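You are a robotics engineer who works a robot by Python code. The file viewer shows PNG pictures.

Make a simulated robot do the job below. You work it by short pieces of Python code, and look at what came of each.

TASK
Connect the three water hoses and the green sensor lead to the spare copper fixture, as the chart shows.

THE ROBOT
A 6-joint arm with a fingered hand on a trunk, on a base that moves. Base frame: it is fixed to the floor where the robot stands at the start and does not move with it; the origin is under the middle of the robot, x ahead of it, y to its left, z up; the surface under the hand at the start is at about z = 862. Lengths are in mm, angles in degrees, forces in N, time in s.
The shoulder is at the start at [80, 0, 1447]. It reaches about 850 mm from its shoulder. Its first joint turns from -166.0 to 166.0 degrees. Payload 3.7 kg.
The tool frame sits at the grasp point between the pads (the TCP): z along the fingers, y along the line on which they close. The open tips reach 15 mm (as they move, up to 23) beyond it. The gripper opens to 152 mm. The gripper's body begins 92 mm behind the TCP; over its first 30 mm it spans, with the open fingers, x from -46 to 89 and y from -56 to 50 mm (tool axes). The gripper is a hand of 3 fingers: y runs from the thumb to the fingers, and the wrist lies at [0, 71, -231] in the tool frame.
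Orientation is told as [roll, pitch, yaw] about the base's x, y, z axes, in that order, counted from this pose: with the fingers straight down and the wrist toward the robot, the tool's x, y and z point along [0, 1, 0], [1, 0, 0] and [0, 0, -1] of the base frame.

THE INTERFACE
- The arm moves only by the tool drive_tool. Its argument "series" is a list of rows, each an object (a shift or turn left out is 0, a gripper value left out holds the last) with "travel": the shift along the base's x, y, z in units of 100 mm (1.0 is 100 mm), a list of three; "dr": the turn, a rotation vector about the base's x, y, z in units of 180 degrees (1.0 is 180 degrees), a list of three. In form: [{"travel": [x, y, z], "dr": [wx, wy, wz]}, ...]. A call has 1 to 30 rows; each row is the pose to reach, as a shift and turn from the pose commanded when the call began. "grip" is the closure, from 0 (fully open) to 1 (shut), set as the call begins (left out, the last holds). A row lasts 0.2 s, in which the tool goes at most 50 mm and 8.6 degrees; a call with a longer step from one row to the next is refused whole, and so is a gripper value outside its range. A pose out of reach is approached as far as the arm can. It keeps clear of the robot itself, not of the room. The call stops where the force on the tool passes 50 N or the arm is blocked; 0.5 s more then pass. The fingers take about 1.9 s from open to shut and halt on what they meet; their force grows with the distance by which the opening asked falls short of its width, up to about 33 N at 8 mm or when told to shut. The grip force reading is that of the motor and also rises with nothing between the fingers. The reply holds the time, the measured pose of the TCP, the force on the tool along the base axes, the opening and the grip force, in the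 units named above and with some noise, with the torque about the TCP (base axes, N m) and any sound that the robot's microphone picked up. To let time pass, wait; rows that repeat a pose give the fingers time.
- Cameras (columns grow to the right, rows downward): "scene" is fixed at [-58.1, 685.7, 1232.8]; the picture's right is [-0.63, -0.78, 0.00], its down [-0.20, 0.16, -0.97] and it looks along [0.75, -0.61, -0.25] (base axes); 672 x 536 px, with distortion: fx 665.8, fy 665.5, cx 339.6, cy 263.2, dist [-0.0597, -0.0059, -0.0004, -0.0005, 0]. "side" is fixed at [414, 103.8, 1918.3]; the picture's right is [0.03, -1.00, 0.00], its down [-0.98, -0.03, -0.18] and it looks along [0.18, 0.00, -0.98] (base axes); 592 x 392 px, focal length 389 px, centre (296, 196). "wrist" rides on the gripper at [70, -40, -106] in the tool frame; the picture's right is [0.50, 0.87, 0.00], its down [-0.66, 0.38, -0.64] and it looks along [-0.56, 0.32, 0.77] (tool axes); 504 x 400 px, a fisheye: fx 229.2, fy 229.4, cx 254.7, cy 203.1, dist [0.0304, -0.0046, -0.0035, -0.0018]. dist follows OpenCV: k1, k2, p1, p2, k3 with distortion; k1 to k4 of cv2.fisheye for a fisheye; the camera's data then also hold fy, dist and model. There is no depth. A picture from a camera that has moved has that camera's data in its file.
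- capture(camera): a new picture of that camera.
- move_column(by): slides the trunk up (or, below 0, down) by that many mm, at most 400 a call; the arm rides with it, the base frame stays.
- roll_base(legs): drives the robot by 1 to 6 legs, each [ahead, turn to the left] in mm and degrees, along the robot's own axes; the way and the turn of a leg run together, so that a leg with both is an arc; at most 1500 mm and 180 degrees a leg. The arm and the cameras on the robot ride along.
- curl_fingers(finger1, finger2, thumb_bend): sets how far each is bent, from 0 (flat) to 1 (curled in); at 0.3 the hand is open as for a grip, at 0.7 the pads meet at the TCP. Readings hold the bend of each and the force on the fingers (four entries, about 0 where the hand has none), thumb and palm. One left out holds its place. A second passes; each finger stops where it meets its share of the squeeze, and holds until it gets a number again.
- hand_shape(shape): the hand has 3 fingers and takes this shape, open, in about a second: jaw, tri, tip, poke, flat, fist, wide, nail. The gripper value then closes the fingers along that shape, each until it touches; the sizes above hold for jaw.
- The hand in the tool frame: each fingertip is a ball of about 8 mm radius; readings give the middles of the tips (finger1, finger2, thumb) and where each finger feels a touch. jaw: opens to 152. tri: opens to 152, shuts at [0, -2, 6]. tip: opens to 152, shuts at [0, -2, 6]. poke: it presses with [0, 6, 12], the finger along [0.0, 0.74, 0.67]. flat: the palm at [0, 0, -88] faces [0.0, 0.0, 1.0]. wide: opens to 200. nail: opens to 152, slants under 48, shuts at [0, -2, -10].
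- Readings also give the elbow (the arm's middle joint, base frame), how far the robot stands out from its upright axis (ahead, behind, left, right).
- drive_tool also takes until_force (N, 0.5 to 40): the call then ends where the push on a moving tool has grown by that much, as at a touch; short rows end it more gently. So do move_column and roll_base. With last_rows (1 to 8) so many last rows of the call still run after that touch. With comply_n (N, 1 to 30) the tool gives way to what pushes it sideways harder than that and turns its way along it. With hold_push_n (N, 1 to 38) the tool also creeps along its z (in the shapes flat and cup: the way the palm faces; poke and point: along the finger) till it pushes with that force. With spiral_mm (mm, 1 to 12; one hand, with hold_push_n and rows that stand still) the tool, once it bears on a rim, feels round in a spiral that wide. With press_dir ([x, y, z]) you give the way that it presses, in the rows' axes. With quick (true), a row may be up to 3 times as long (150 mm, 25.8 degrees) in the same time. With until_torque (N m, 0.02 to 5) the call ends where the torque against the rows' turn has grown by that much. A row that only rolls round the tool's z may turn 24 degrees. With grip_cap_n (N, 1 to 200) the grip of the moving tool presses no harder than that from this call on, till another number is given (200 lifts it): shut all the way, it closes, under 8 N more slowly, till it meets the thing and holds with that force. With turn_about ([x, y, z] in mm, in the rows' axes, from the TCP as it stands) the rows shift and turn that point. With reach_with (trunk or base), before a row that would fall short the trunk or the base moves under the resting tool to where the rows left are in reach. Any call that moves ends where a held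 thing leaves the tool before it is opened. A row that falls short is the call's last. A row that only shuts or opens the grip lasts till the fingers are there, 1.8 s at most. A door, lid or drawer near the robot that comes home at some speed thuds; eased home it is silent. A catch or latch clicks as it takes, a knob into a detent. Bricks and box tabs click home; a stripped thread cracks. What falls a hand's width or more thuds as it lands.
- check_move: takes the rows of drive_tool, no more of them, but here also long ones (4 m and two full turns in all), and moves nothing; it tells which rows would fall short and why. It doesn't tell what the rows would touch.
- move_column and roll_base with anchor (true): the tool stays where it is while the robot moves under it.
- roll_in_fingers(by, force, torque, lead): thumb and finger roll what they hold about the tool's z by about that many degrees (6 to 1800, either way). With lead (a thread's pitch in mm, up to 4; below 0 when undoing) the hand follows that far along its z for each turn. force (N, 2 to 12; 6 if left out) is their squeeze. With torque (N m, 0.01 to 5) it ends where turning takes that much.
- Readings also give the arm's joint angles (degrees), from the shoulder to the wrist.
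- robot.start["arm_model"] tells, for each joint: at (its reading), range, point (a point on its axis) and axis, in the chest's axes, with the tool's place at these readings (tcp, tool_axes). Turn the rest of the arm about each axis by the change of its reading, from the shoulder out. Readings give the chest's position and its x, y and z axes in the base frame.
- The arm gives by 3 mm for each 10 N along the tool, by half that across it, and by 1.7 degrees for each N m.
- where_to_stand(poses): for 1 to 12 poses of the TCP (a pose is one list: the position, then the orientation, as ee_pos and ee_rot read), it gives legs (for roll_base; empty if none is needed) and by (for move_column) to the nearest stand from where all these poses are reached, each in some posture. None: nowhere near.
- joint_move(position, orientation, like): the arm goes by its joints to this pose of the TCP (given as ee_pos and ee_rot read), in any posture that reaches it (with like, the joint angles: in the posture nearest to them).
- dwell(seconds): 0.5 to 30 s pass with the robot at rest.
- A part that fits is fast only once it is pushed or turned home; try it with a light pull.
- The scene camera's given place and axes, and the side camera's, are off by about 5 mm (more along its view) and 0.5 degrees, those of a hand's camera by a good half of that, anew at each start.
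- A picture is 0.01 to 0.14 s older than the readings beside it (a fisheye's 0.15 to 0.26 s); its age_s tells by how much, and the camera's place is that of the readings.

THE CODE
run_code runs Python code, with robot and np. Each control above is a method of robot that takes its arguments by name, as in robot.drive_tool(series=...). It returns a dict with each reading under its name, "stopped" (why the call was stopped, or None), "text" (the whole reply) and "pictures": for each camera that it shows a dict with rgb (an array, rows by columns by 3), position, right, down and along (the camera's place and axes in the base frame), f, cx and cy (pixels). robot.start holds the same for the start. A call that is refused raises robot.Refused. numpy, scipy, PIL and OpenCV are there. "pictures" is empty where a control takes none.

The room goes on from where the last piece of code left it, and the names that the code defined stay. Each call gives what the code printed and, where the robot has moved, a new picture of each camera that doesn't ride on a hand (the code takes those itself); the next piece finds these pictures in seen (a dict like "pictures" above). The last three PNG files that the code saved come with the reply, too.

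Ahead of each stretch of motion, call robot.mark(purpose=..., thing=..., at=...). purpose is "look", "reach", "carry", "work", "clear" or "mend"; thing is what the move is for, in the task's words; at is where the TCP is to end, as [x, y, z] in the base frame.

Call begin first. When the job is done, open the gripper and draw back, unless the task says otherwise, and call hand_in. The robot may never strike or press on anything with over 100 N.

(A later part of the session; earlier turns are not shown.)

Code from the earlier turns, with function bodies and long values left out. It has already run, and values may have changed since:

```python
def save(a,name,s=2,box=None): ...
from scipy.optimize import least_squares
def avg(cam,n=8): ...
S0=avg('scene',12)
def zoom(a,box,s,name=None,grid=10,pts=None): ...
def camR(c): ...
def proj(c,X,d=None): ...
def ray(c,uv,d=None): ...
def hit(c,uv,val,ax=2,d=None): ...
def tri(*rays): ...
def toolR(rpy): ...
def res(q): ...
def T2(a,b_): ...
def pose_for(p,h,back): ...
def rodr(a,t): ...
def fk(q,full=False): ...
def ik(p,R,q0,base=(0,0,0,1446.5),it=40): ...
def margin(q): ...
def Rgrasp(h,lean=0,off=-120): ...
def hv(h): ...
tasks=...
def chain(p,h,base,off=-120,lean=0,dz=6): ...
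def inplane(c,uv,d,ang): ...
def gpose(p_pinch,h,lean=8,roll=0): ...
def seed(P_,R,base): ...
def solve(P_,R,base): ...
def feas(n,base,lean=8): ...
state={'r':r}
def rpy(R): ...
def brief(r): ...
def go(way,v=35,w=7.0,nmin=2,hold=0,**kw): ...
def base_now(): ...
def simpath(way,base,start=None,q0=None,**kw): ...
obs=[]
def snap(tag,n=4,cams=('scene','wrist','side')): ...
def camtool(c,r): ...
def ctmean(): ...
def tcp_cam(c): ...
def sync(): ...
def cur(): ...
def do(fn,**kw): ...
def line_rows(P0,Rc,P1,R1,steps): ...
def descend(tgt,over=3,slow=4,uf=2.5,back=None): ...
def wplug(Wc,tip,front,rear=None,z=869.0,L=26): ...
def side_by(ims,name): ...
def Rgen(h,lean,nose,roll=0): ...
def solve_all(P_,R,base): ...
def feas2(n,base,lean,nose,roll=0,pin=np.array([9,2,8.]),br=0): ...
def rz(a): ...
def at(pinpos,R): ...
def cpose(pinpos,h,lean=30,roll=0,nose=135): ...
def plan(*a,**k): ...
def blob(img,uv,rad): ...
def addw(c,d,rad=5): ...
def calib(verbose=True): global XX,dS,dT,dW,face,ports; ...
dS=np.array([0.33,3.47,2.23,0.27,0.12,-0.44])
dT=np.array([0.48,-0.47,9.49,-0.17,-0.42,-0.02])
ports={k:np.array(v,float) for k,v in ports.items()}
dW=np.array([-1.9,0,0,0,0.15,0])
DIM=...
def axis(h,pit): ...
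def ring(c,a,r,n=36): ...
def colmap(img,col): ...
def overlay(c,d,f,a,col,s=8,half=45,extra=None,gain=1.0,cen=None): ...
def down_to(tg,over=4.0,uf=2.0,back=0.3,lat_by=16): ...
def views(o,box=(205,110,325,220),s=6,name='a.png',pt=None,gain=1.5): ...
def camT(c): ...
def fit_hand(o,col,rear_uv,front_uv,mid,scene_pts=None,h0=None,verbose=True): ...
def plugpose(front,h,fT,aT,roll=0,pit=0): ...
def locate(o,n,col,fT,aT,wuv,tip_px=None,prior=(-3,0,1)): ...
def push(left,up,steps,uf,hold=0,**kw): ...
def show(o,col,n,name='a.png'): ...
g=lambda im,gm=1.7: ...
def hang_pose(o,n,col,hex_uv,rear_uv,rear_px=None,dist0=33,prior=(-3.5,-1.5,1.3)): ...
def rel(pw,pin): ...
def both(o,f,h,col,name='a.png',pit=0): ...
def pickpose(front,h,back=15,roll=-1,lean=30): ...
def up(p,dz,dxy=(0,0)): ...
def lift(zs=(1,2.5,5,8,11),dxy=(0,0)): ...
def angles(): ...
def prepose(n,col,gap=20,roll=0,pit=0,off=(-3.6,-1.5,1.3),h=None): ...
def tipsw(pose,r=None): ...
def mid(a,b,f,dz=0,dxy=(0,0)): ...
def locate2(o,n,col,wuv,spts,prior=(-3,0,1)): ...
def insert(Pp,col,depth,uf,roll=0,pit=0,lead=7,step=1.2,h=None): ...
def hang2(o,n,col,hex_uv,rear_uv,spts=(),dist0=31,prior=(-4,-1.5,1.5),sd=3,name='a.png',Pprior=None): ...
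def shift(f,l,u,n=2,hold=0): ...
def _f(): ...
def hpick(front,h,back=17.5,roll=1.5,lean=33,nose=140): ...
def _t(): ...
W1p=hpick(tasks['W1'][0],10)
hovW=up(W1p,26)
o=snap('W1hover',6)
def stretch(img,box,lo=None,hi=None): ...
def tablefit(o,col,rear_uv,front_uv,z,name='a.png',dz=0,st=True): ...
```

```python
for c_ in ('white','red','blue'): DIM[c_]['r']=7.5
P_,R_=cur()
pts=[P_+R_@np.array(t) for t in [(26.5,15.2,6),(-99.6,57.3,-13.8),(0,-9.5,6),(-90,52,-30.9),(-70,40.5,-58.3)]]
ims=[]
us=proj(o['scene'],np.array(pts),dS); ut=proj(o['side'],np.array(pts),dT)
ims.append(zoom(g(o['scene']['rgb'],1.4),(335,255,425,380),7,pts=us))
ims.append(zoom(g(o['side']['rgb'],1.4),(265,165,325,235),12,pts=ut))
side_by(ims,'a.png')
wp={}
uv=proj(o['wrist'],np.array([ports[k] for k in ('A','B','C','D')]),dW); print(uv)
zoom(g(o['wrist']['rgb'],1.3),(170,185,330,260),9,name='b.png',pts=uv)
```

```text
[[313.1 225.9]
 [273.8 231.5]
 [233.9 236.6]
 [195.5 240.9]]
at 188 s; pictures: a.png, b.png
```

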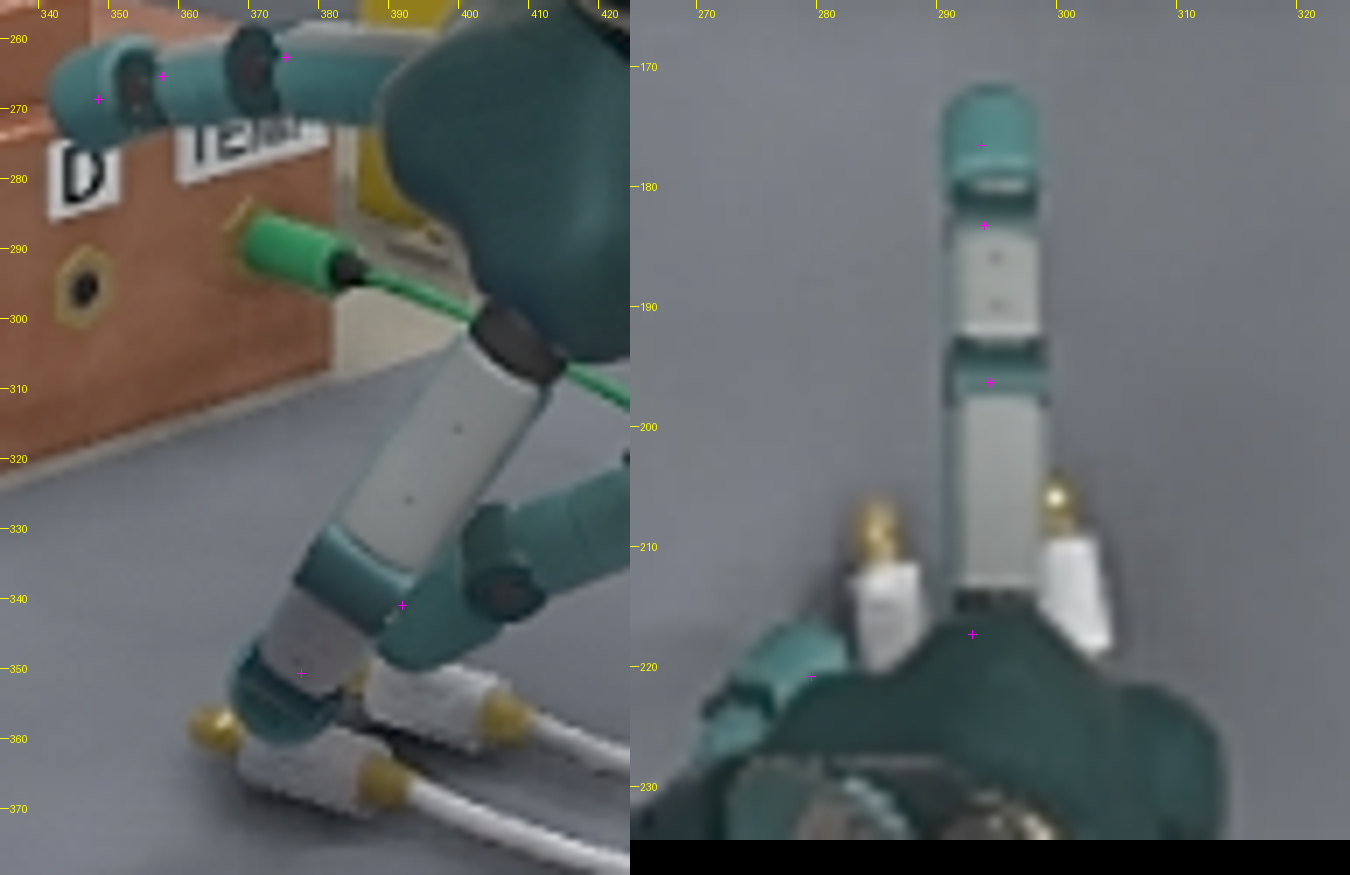

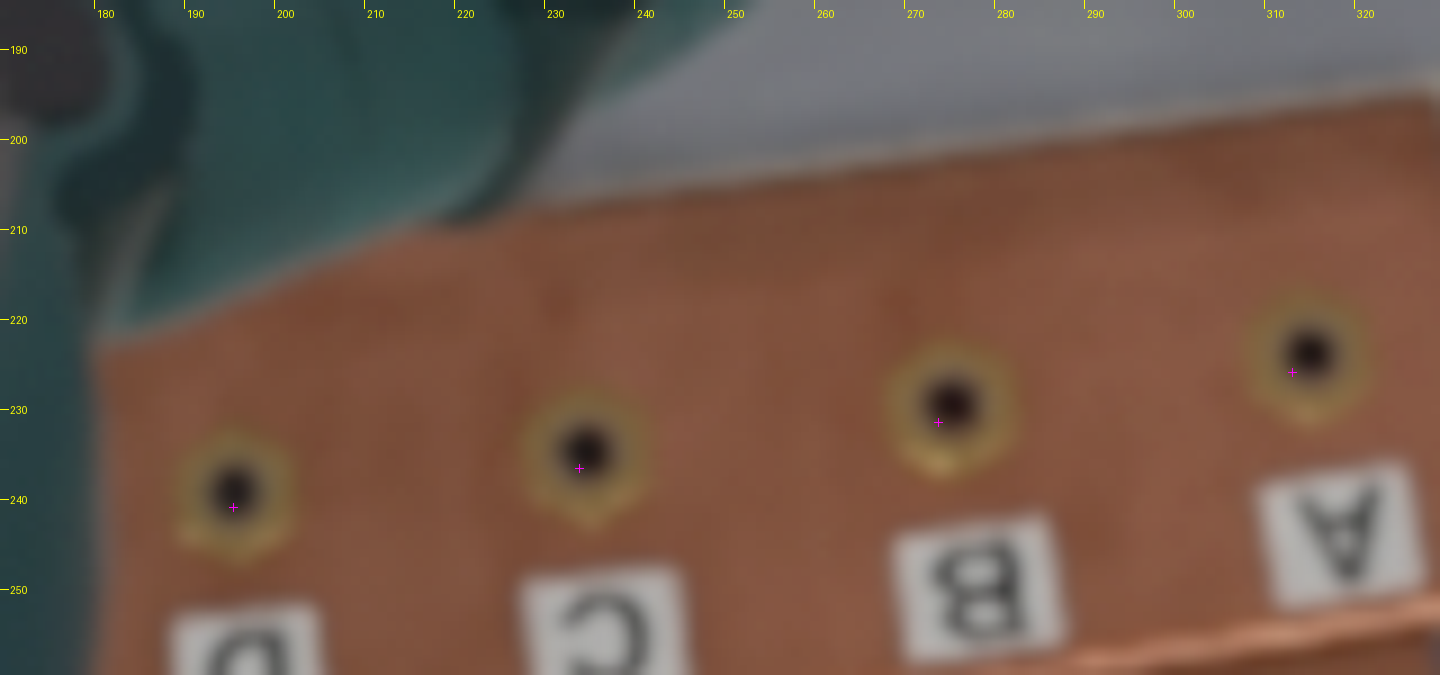

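```python
def port_off(o,seen_uv,rad=3.5):
    c=o['wrist']; uvs={k:blob(c['rgb'],v,rad) for k,v in seen_uv.items()}
    s=least_squares(lambda d: np.concatenate([(proj(c,ports[k]+d,dW)[0]-uv)/.3 for k,uv in uvs.items()]+[d/6]),np.zeros(3)); print('offset',s.x,s.fun.round(1)); return s.x
OFF=port_off(o,{'A':(315.2,223.8),'B':(275.3,229.6),'C':(234.8,234.7),'D':(195.5,239)})
fW,hW=tablefit(o,'white',(267.2,121.0),(272.6,143.2),868.2,name='b.png')
tg=hpick(fW,hW-0.5,back=17)
tg=(tg[0]+hv(hW+90)*0.3,tg[1])
print(tg[0]-cur()[0])
robot.mark(purpose='reach',thing='white hose, left plug',at=tg[0].tolist())
r=down_to(tg,back=0.0,over=3)
o=snap('W1down',4)
c2=dict(o['wrist']);c2['rgb']=stretch(c2['rgb'],(240,140,300,200))
side_by([overlay(c2,dW,fW,hv(hW),'white',s=8,half=50,cen=(268,172)),overlay(o['scene'],dS,fW-OFF,hv(hW),'white',s=12,half=33,gain=1.4)],'a.png')
print(cur()[0]-tg[0])
```

```text
offset [-5.7  1.7 -1.4] [ 0.1  0.3 -0.2 -0.1 -0.1 -0.1  0.2  0.  -0.9  0.3 -0.2]
front [561.1 128.4 868.2] heading 11.3 length 26.1
[ -1.6   2.9 -27.6]
stopped: None | time=190.2 ee_pos=[551.3, 119.0, 883.8] ee_rot=[-24.6, -21.8, 64.4] contact_force=[-0.1, 0.3, 2.3] moment=[0.03, 0.04, 0.01] bend=[0.58, 0.0, 0.69] finger forces=[1.7, 0.0, 0.1, 0.1, 0.2, 0.1] fingertips=[[26.6, 15.8, 7.4], [-99.6, 57.3, -13.8], [0.4, -9.5, 6.9]] joint angles=[4.1, -14.9, 0.0, 105.1, -27.1, -96.0, -22.7] robot x, y, heading=[216.8, 0.7, 34.7] chest position=[212.5, -1.2, 1477.6]
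  >> touch: [[29.1, 11.4, 16.9], -, -]
  >> joints allow a turn about the tool's z of: [170.0, -60.0]
  >> a touch in row 7; it went on from row 13
  tcp [550.5 118.1 883.6] [-25.1 -21.9  65.5]
[2.7 0.8 5.5]
at 190 s; pictures: scene, side, b.png, a.png
```

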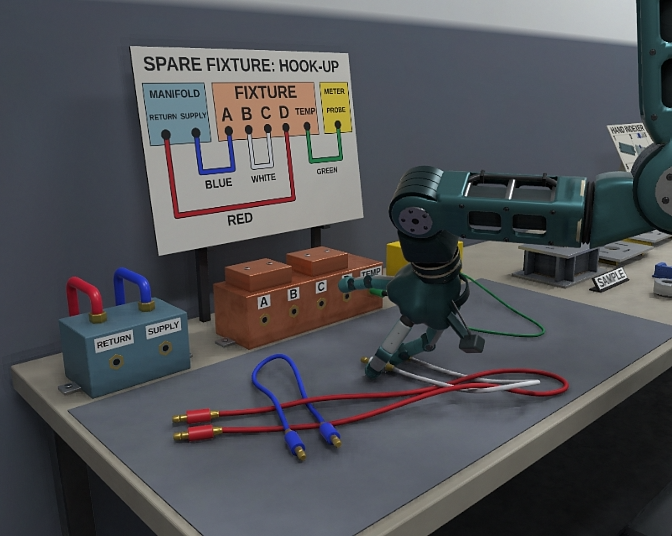

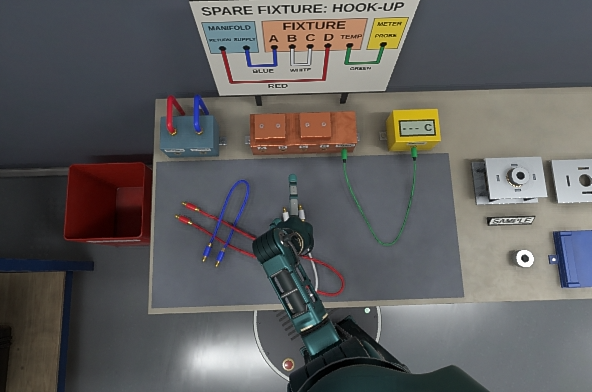

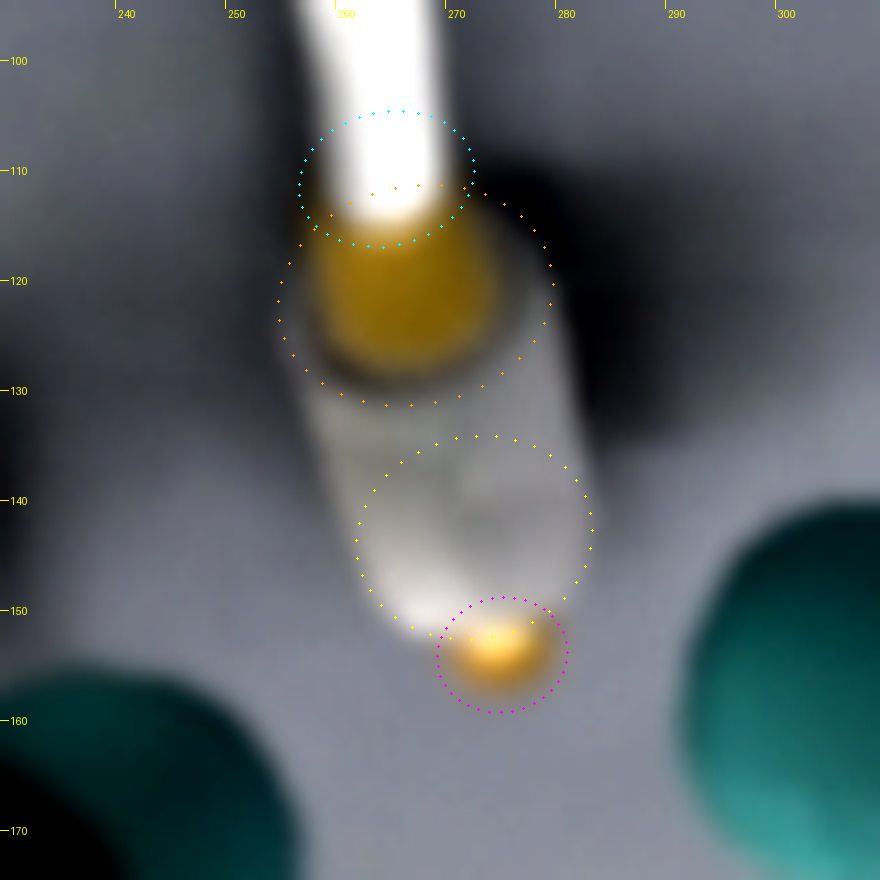

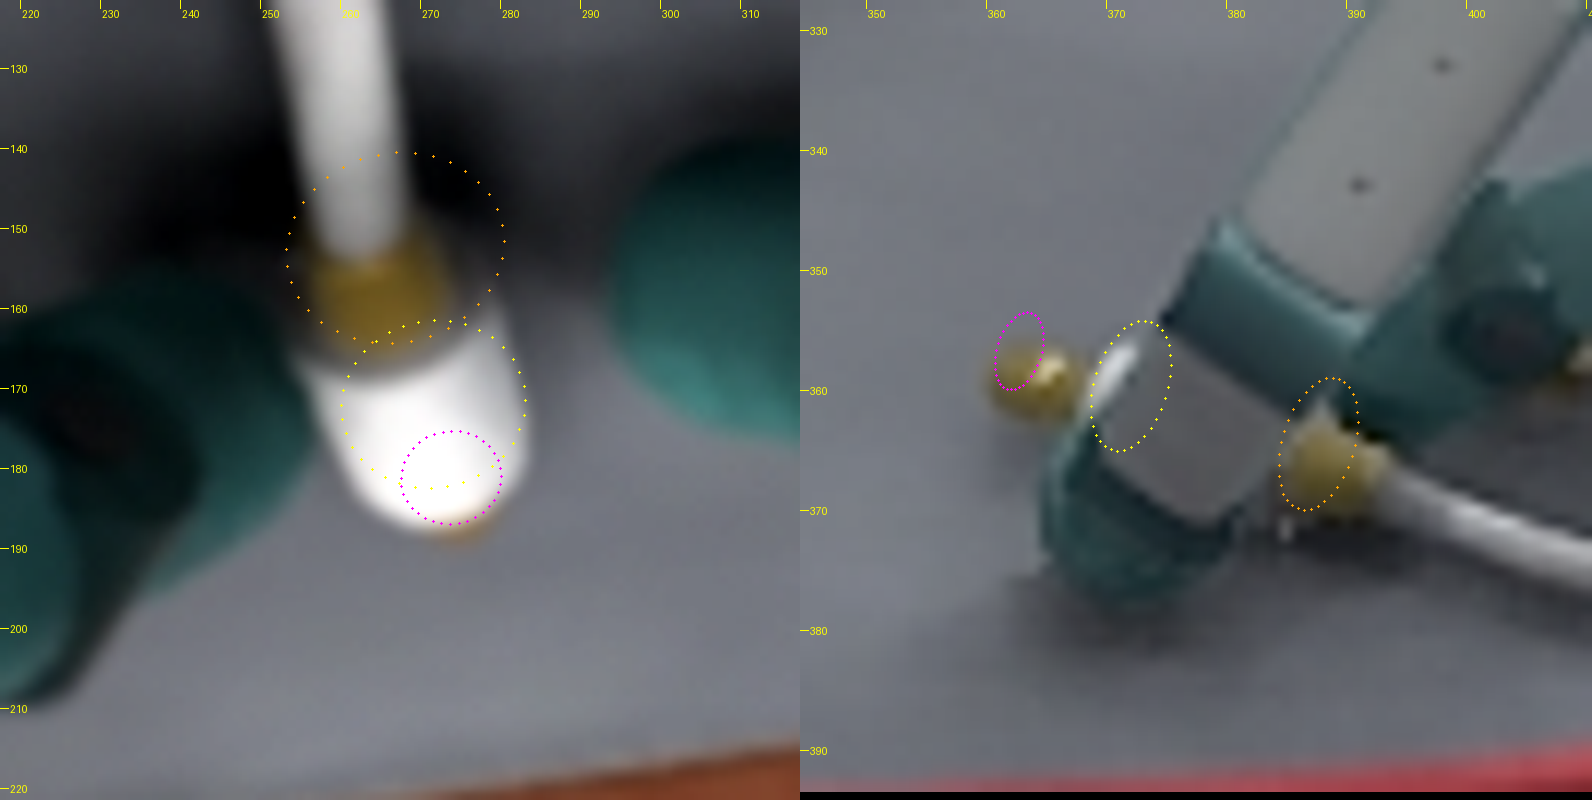

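```python
P_,R_=cur()
piv=R_@np.array([26.5,15,6.])
rv=hv(hW)*2.5/180
r=do('drive_tool',series=[{'dr':(rv/2).tolist()},{'dr':rv.tolist()}],turn_about=piv.tolist())
r=do('curl_fingers',finger1=0.652)
o=snap('W1grip',4)
views(o,name='a.png',gain=1.2);print(angles())
```

```text
stopped: None | time=191.1 ee_pos=[552.6, 118.2, 880.7] ee_rot=[-22.9, -23.3, 63.6] contact_force=[0.0, 0.4, 1.3] moment=[0.0, 0.02, 0.02] bend=[0.58, 0.0, 0.68] finger forces=[0.1, 0.0, 0.0, 0.0, 1.2, 0.1] fingertips=[[27.6, 14.9, 5.3], [-99.6, 57.3, -13.8], [1.0, -9.7, 4.8]] joint angles=[6.6, -15.1, 0.0, 105.2, -25.1, -94.4, -24.6] robot x, y, heading=[216.9, 0.7, 34.7] chest position=[213.6, -0.6, 1477.5]
  >> touch: [-, -, [4.6, -10.6, 14.4]]
  >> joints allow a turn about the tool's z of: [180.0, -60.0]
  tcp [551.6 119.7 880.8] [-23.5 -23.6  64.8]
stopped: None | time=192.4 ee_pos=[552.8, 118.7, 880.8] ee_rot=[-23.0, -23.5, 63.8] contact_force=[0.2, 0.7, 3.3] mean force=[-0.41, 0.26, 3.16] moment=[-0.03, 0.02, -0.05] bend=[0.66, 0.0, 0.66] finger forces=[7.3, 0.1, 0.0, 0.0, 11.1, 0.0] fingertips=[[14.8, 8.4, 5.4], [-99.6, 57.3, -13.8], [-0.4, -12.9, 4.6]] joint angles=[6.8, -15.2, 0.0, 105.4, -25.1, -94.4, -24.8] robot x, y, heading=[216.9, 0.7, 34.7] chest position=[213.4, -0.9, 1477.5]
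  >> touch: [[12.1, 2.3, 6.3], -, [3.9, -10.2, 9.1]]
  tcp [551.7 117.5 880.8] [-23.5 -23.6  64.7]
[(19, np.float64(6.7)), (39, np.float64(6.8))]
at 192 s; pictures: scene, side, a.png
```

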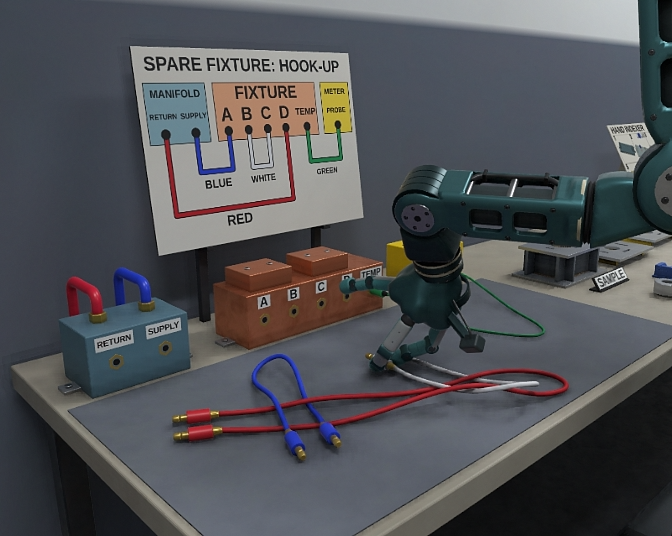

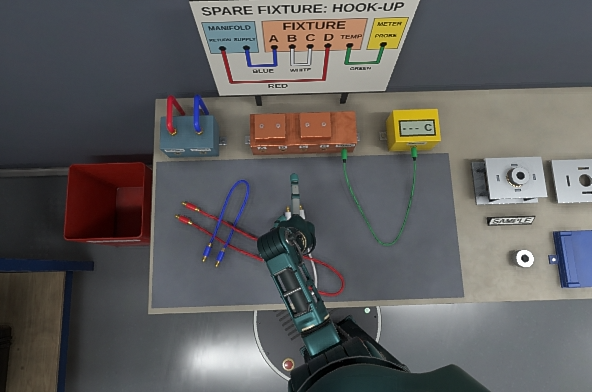

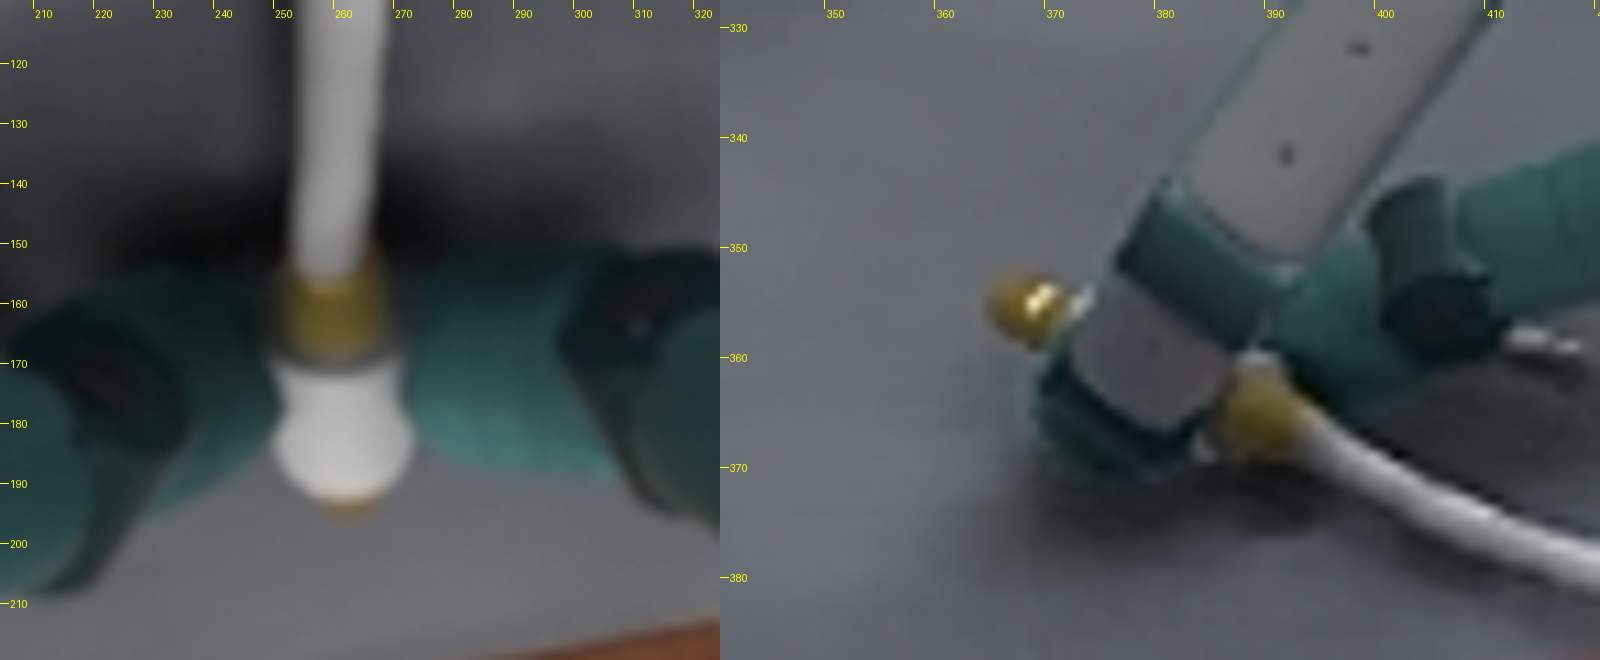

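```python
robot.mark(purpose='carry',thing='white hose, left plug to B',at=[715,133,912])
r=lift((1,2.5,5,8,12,16))
o=snap('W1lift',6)
views(o,name='a.png',gain=1.2);print(angles())
```

```text
stopped: stopped in row 6: the held thing left the tool; the commanded pose is now the measured one | time=194.1 ee_pos=[553.4, 118.0, 892.2] ee_rot=[-22.9, -23.4, 63.7] contact_force=[0.1, -0.2, -0.2] moment=[-0.01, 0.0, 0.07] bend=[0.66, 0.0, 0.69] finger forces=[0.1, 0.0, 0.0, 0.0, 0.0, 0.0] fingertips=[[14.9, 8.0, 5.9], [-99.6, 57.3, -13.8], [0.2, -9.9, 5.7]] joint angles=[6.9, -15.3, 0.0, 107.8, -25.2, -96.5, -25.9] robot x, y, heading=[216.9, 0.7, 34.7] chest position=[213.5, -0.8, 1477.5]
  >> joints allow a turn about the tool's z of: [170.0, -60.0]
  >> stopped in row 6: the held thing left the tool; the commanded pose is now the measured one
  tcp [552.6 116.8 892.8] [-23.6 -23.4  64.7]
Traceback (most recent call last):
  File "code117", line 4, in <module>
    views(o,name='a.png',gain=1.2);print(angles())
                                         ~~~~~~^^
  File "code89", line 7, in angles
    if r['touch'][i] is not None:
       ~^^^^^^^^^
KeyError: 'touch'
at 194 s; pictures: scene, side, a.png
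```

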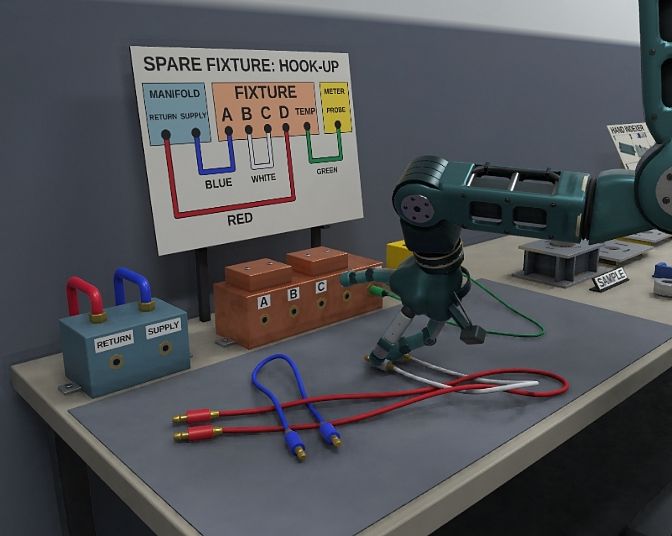

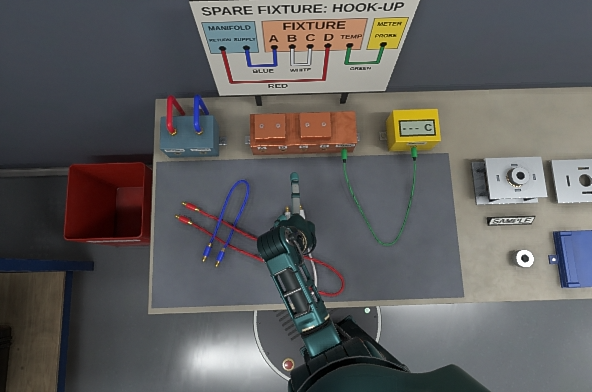

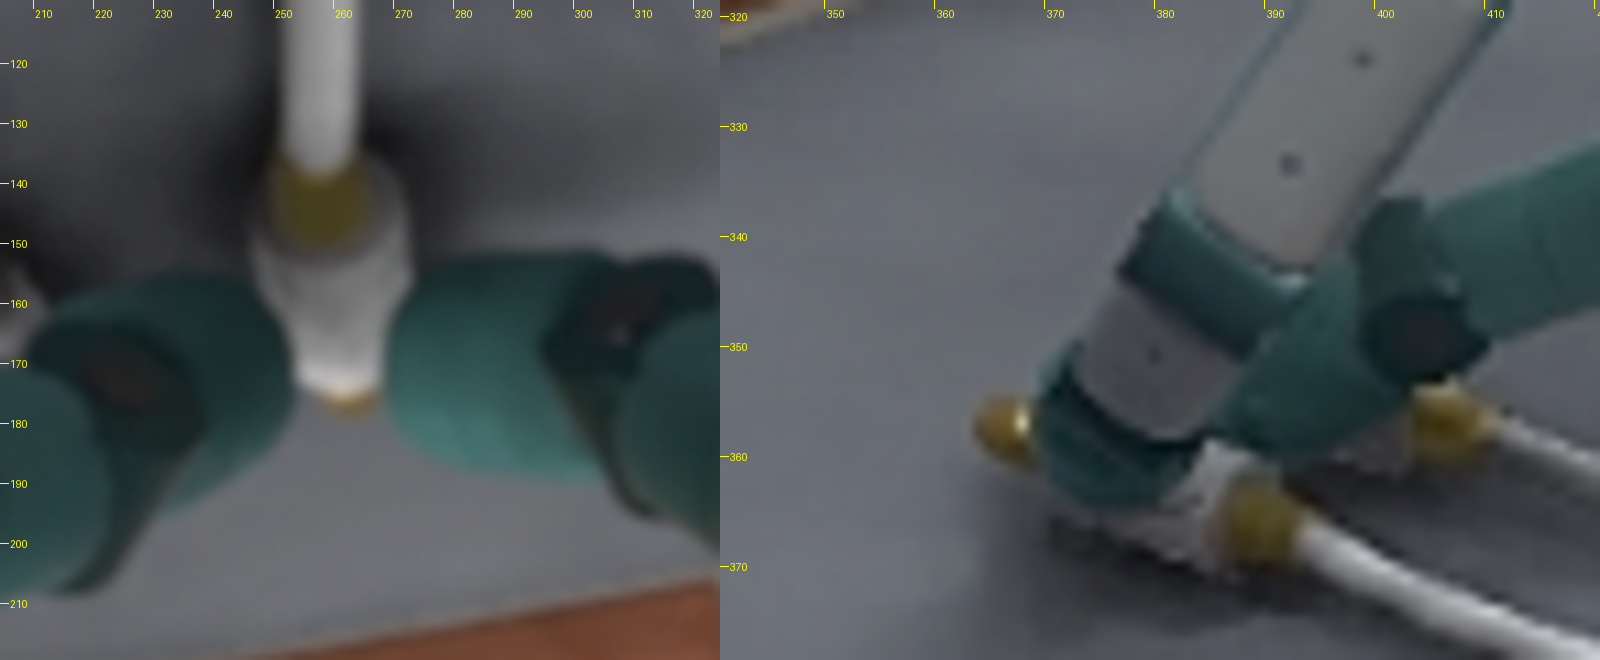

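```python
def angles():
    r=state['r'];P_,R_=cur();out=[]
    for i in (0,2):
        if r.get('touch') and r['touch'][i] is not None:
            v=R_@(np.array(r['touch'][i])-np.array(r['fingertips'][i])); out.append((round(np.degrees(np.arcsin(-v[2]/np.linalg.norm(v)))),float(round(np.linalg.norm(v),1))))
    return out
robot.mark(purpose='mend',thing='white hose, left plug',at=[552,117,881])
r=do('curl_fingers',finger1=0.60,thumb_bend=0.69)
o=snap('W1re',6)
fW,hW=tablefit(o,'white',(259.0,143.3),(261.8,165.2),870.0,name='b.png')
```

```text
stopped: None | time=195.0 ee_pos=[553.4, 118.0, 892.3] ee_rot=[-22.9, -23.4, 63.7] contact_force=[0.2, 0.5, 0.3] mean force=[-0.04, 0.22, 0.14] moment=[0.01, 0.01, 0.01] bend=[0.6, 0.0, 0.69] finger forces=[0.0, 0.1, 0.0, 0.0, 0.1, 0.0] fingertips=[[23.4, 14.3, 5.5], [-99.6, 57.3, -13.8], [0.2, -9.9, 5.7]] joint angles=[6.9, -15.3, 0.0, 107.9, -25.2, -96.5, -25.9] robot x, y, heading=[216.9, 0.7, 34.7] chest position=[213.5, -0.7, 1477.5]
  tcp [552.6 116.8 892.8] [-23.6 -23.4  64.7]
front [566.1 122.5 870. ] heading 6.3 length 27.2
at 195 s; pictures: scene, side, b.png
```

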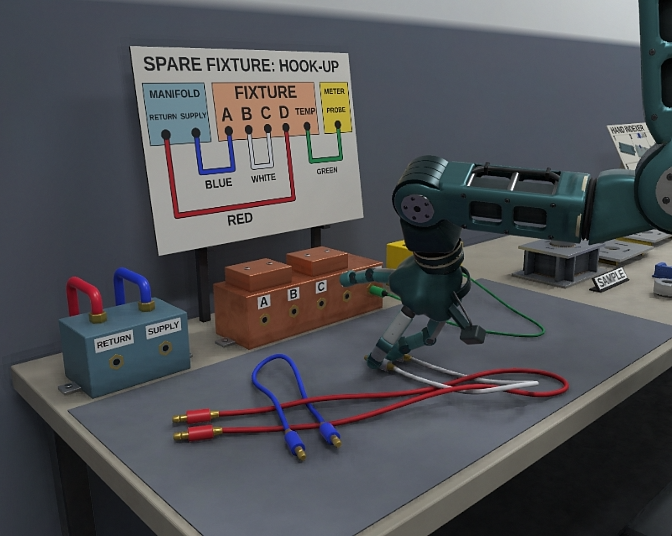

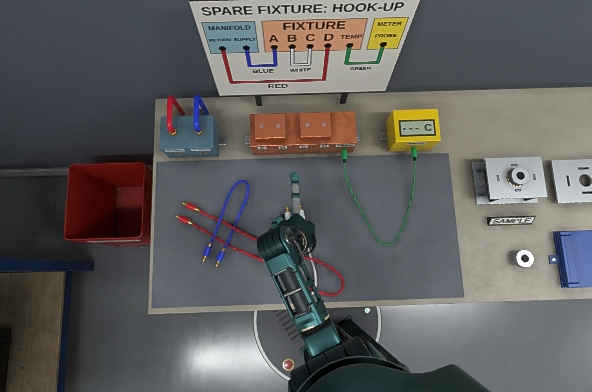

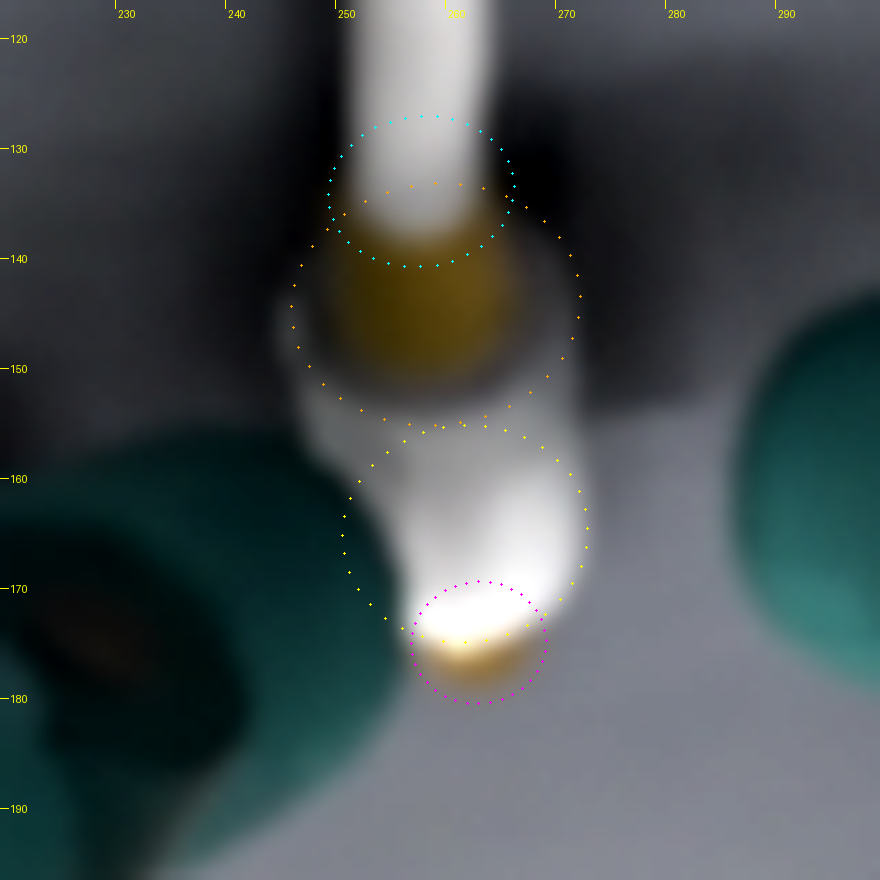

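```python
def _f():
    for tag,ru,fu,matz in [('W1grip',(260.3,161),(261.7,182),None),('G2grip2',(259,160),(258.8,181),None),('G2grip',(265,155),(268.5,177),None),('grip5',(266.3,157),(270.7,177),None)]:
        ob=[x_ for x_ in obs if x_['tag']==tag][-1]; c=ob['wrist'];P_,R_=tcp_cam(c); tp=[P_+R_@np.array(ob['r']['fingertips'][i]) for i in (0,2)]; m=(tp[0]+tp[1])/2
        for dl in (1.5,3.3):
            z=m[2]-dl; b=hit(c,ru,z,d=dW); f=hit(c,fu,z,d=dW); a=(f-b)/np.linalg.norm(f-b); cen=(f+b)/2
            print(tag,dl,'len %.1f'%np.linalg.norm(f-b),'tips behind the middle',[round(float((cen-t)@a),1) for t in tp],'lat',[round(float(np.cross(a,t-cen)[2]),1) for t in tp],'dz',round(tp[0][2]-tp[1][2],1))
_f()
ob=[x_ for x_ in obs if x_['tag']=='W1hover'][-1]
side_by([zoom(g(S0['rgb'] if isinstance(S0,dict) else S0,1.2),(355,335,425,380),14)],'a.png')
```

```text
W1grip 1.5 len 27.7 tips behind the middle [1.3, 0.6] lat [13.8, -12.3] dz 2.3
W1grip 3.3 len 28.5 tips behind the middle [5.0, 4.3] lat [13.6, -12.5] dz 2.3
G2grip2 1.5 len 24.5 tips behind the middle [-0.5, 0.0] lat [14.2, -10.9] dz 1.0
G2grip2 3.3 len 25.2 tips behind the middle [2.7, 3.2] lat [13.9, -11.2] dz 1.0
G2grip 1.5 len 25.9 tips behind the middle [-2.3, -3.3] lat [13.5, -13.8] dz -2.8
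G2grip 3.3 len 26.6 tips behind the middle [0.9, -0.1] lat [13.5, -13.8] dz -2.8
grip5 1.5 len 24.6 tips behind the middle [-2.1, -3.8] lat [13.4, -12.5] dz -2.2
grip5 3.3 len 25.3 tips behind the middle [1.2, -0.4] lat [13.5, -12.5] dz -2.2
at 195 s; pictures: a.png
```

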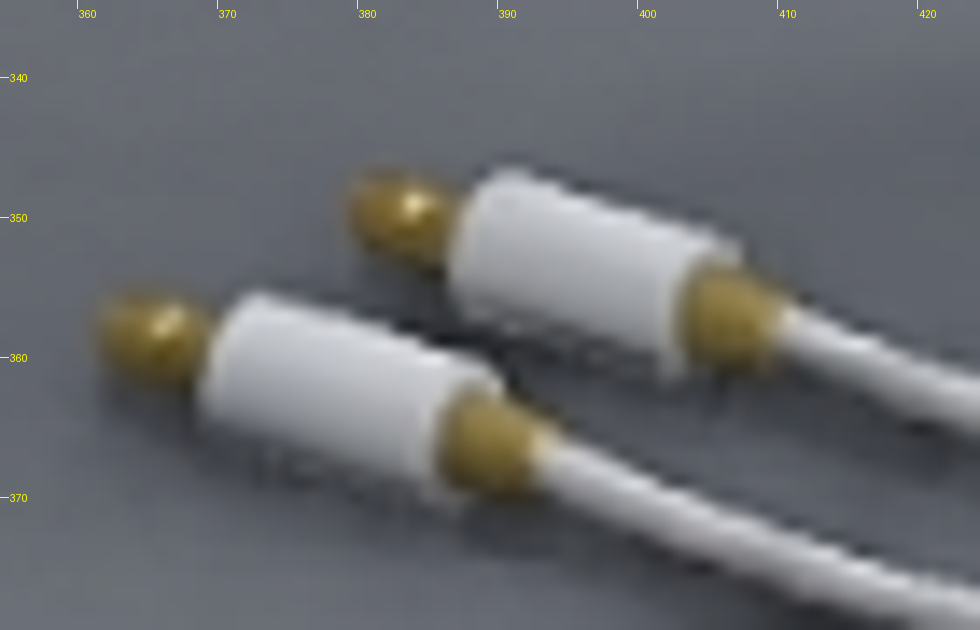

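```python
fW,hW=tablefit(o,'white',(258.8,143.5),(261.8,165.0),870.5,name='b.png')
tg=hpick(fW,hW,back=15.5,roll=2.3)
print(tg[0]-cur()[0])
robot.mark(purpose='reach',thing='white hose, left plug',at=tg[0].tolist())
r=down_to(tg,back=0.0,over=2.5,lat_by=8)
o=snap('W1down2',4)
views(o,name='a.png',gain=1.2);print(angles())
```

```text
front [565.1 122.4 870.5] heading 6.6 length 26.5
[ -0.   -4.7 -12.4]
stopped: None | time=197.4 ee_pos=[552.8, 112.2, 881.8] ee_rot=[-24.6, -22.5, 60.0] contact_force=[0.1, -1.2, 3.1] moment=[0.05, -0.01, -0.01] bend=[0.6, 0.0, 0.69] finger forces=[2.9, 0.0, 0.1, 0.0, 0.7, 0.0] fingertips=[[24.3, 14.3, 6.9], [-99.6, 57.3, -13.8], [-0.5, -10.0, 6.1]] joint angles=[4.6, -14.6, 0.0, 104.5, -26.4, -97.0, -18.8] robot x, y, heading=[216.8, 0.7, 34.7] chest position=[213.7, -1.6, 1476.9]
  >> touch: [[25.2, 8.7, 15.8], -, [5.9, -12.0, 16.2]]
  >> joints allow a turn about the tool's z of: [160.0, -70.0]
  >> a touch in row 7; it went on from row 10
  tcp [550.9 112.4 882.3] [-25.2 -22.6  61. ]
[(70, 10.6), (75, 12.1)]
at 197 s; pictures: scene, side, b.png, a.png
```

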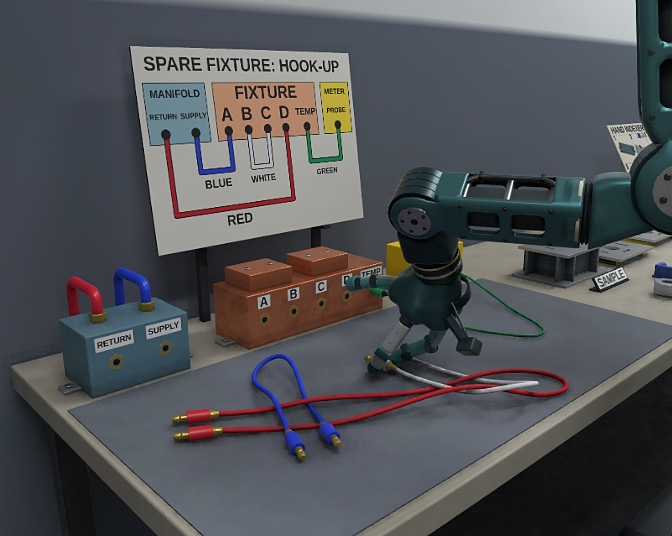

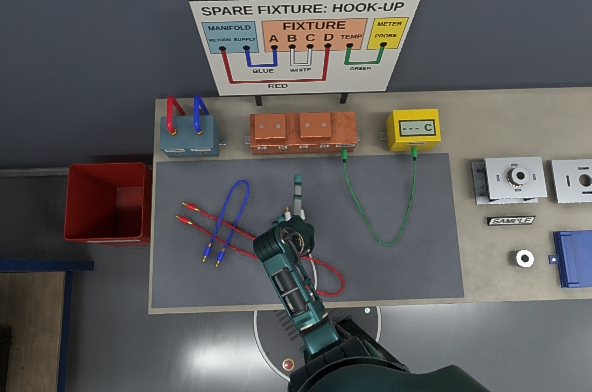

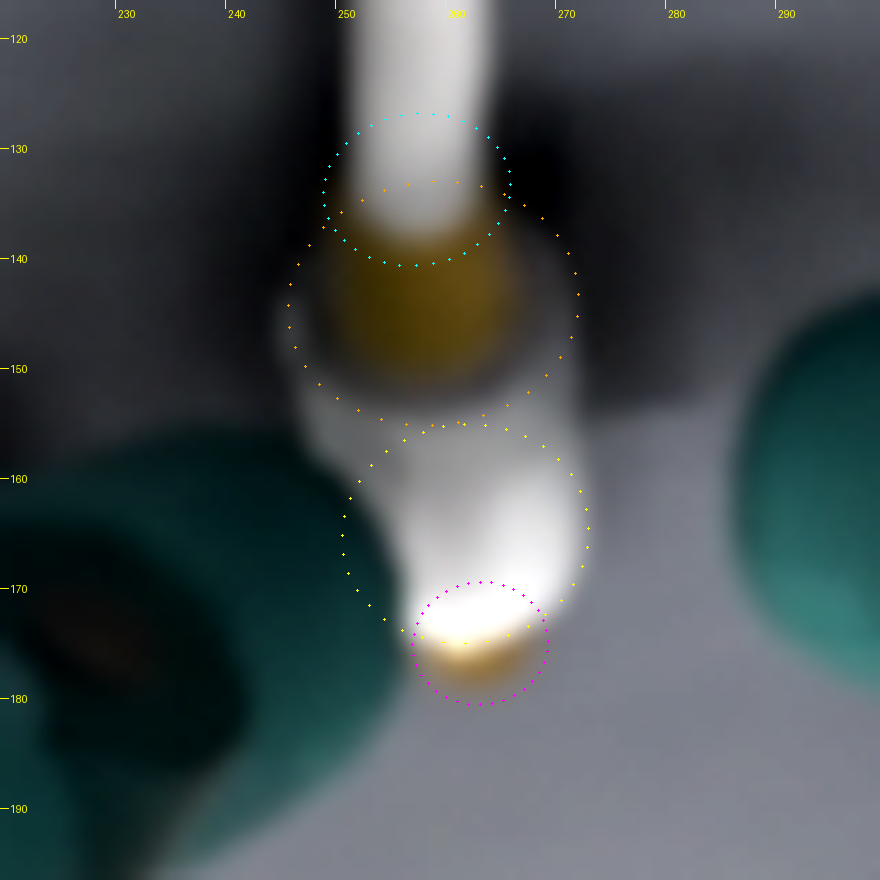

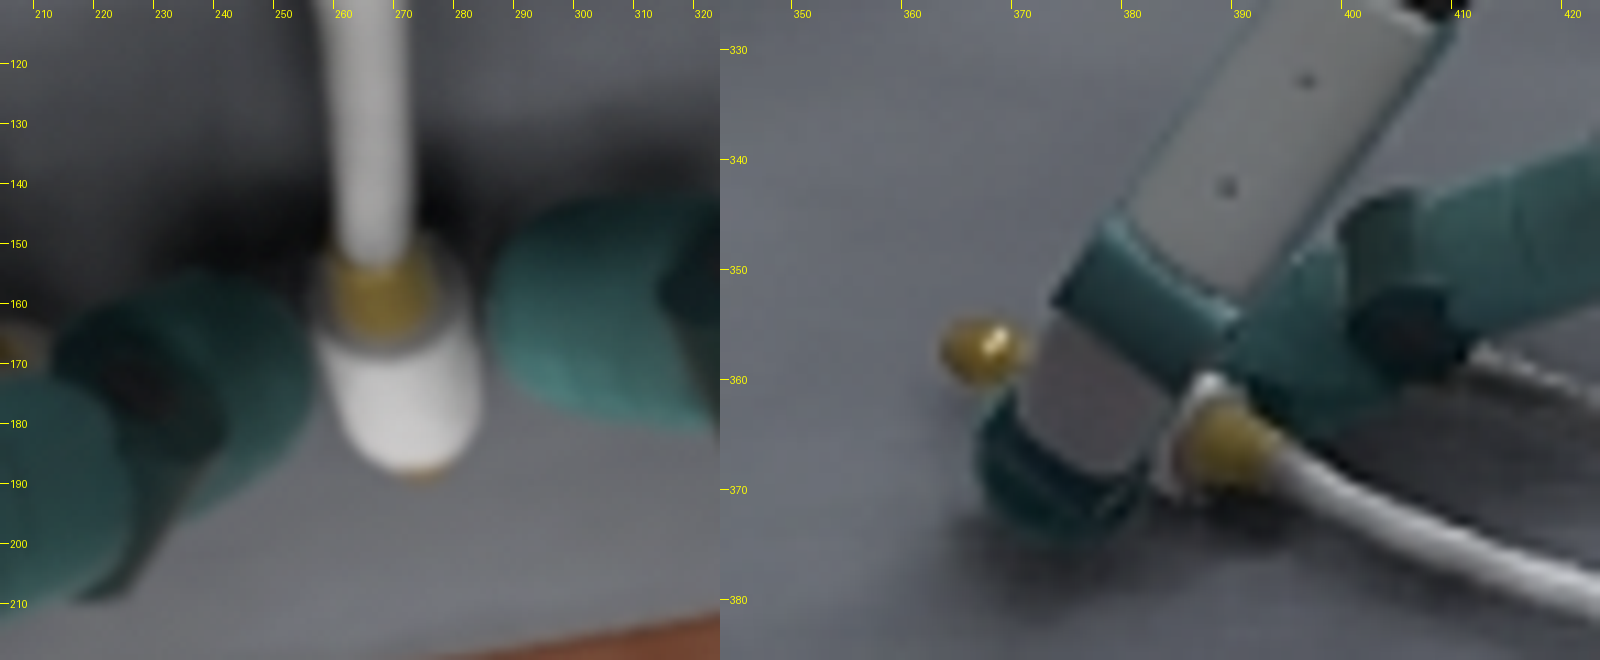

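```python
r=do('curl_fingers',finger1=0.643)
o=snap('W1grip2',4)
views(o,name='a.png',gain=1.2);print(angles())
```

```text
stopped: None | time=198.7 ee_pos=[551.8, 112.5, 882.8] ee_rot=[-24.6, -22.5, 60.0] contact_force=[-0.7, 0.2, 4.3] mean force=[-0.58, 0.41, 3.65] moment=[0.08, 0.04, 0.04] bend=[0.63, 0.0, 0.7] finger forces=[8.4, 0.0, 0.0, 0.0, 4.5, 0.0] fingertips=[[17.1, 10.8, 8.6], [-99.6, 57.3, -13.8], [0.3, -9.7, 7.4]] joint angles=[4.7, -14.6, 0.0, 104.7, -26.3, -97.1, -19.0] robot x, y, heading=[216.8, 0.7, 34.7] chest position=[213.3, -1.3, 1476.9]
  >> touch: [[16.6, 4.9, 12.4], -, [4.0, -6.3, 8.3]]
  tcp [551.7 113.7 882.4] [-25.2 -22.5  61.1]
[(48, 7.0), (10, 5.1)]
at 199 s; pictures: scene, side, a.png
```

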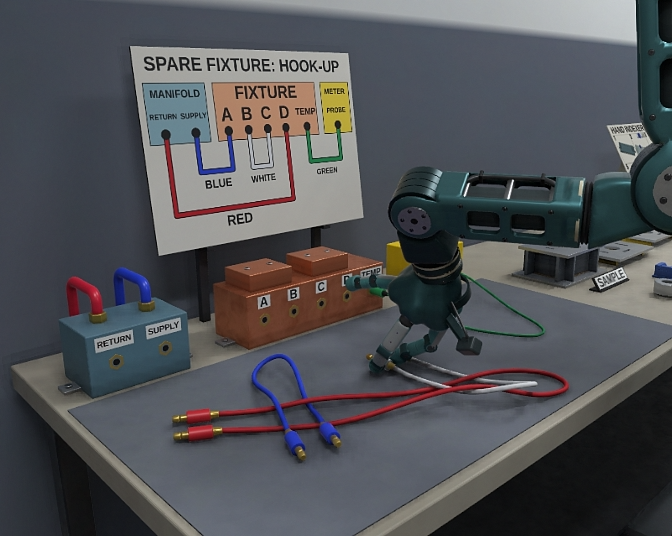

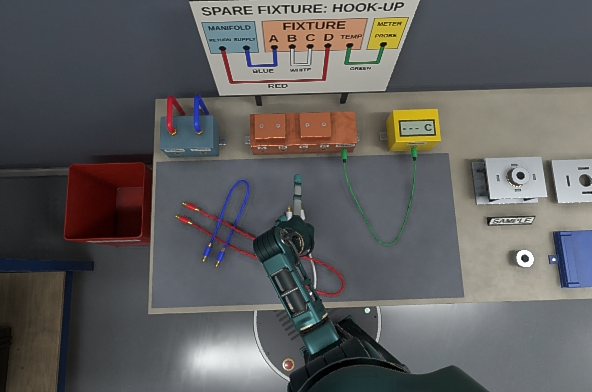

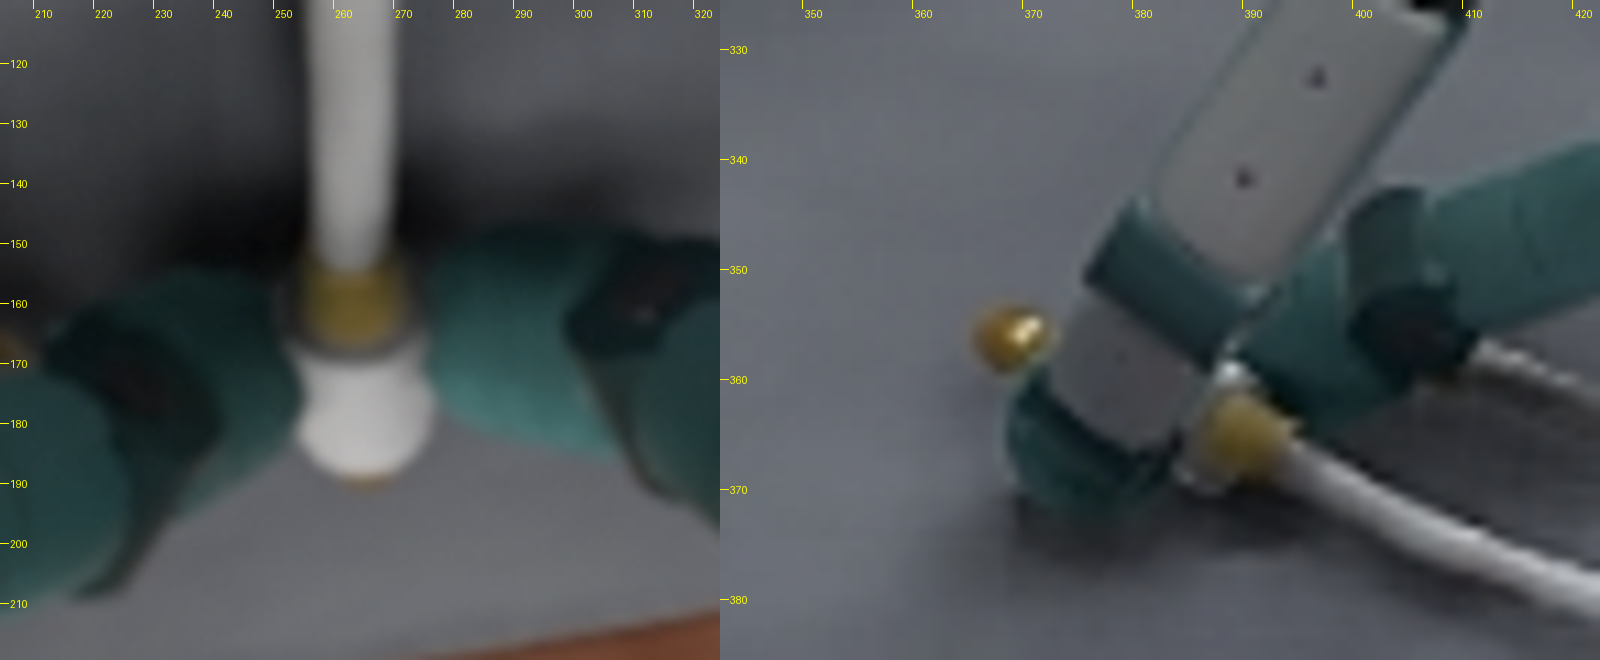

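```python
robot.mark(purpose='carry',thing='white hose, left plug to B',at=[715,133,912])
r=lift((1,2.5,4.5,7,10))
o=snap('W1lift2',6)
views(o,name='a.png',gain=1.2);print(angles())
```

```text
stopped: None | time=200.2 ee_pos=[552.2, 113.2, 892.4] ee_rot=[-24.6, -22.4, 60.0] contact_force=[1.1, 0.6, -0.6] moment=[0.04, 0.01, 0.01] bend=[0.67, 0.0, 0.69] finger forces=[0.2, 0.1, 0.0, 0.0, 0.0, 0.1] fingertips=[[10.5, 5.8, 8.3], [-99.6, 57.3, -13.8], [-0.5, -8.7, 6.9]] joint angles=[4.5, -14.8, 0.0, 106.9, -26.5, -99.0, -19.8] robot x, y, heading=[216.9, 0.7, 34.7] chest position=[214.1, -1.1, 1476.9]
  >> joints allow a turn about the tool's z of: [160.0, -60.0]
  tcp [550.5 112.9 891.2] [-25.1 -22.4  61. ]
[]
at 200 s; pictures: scene, side, a.png
```

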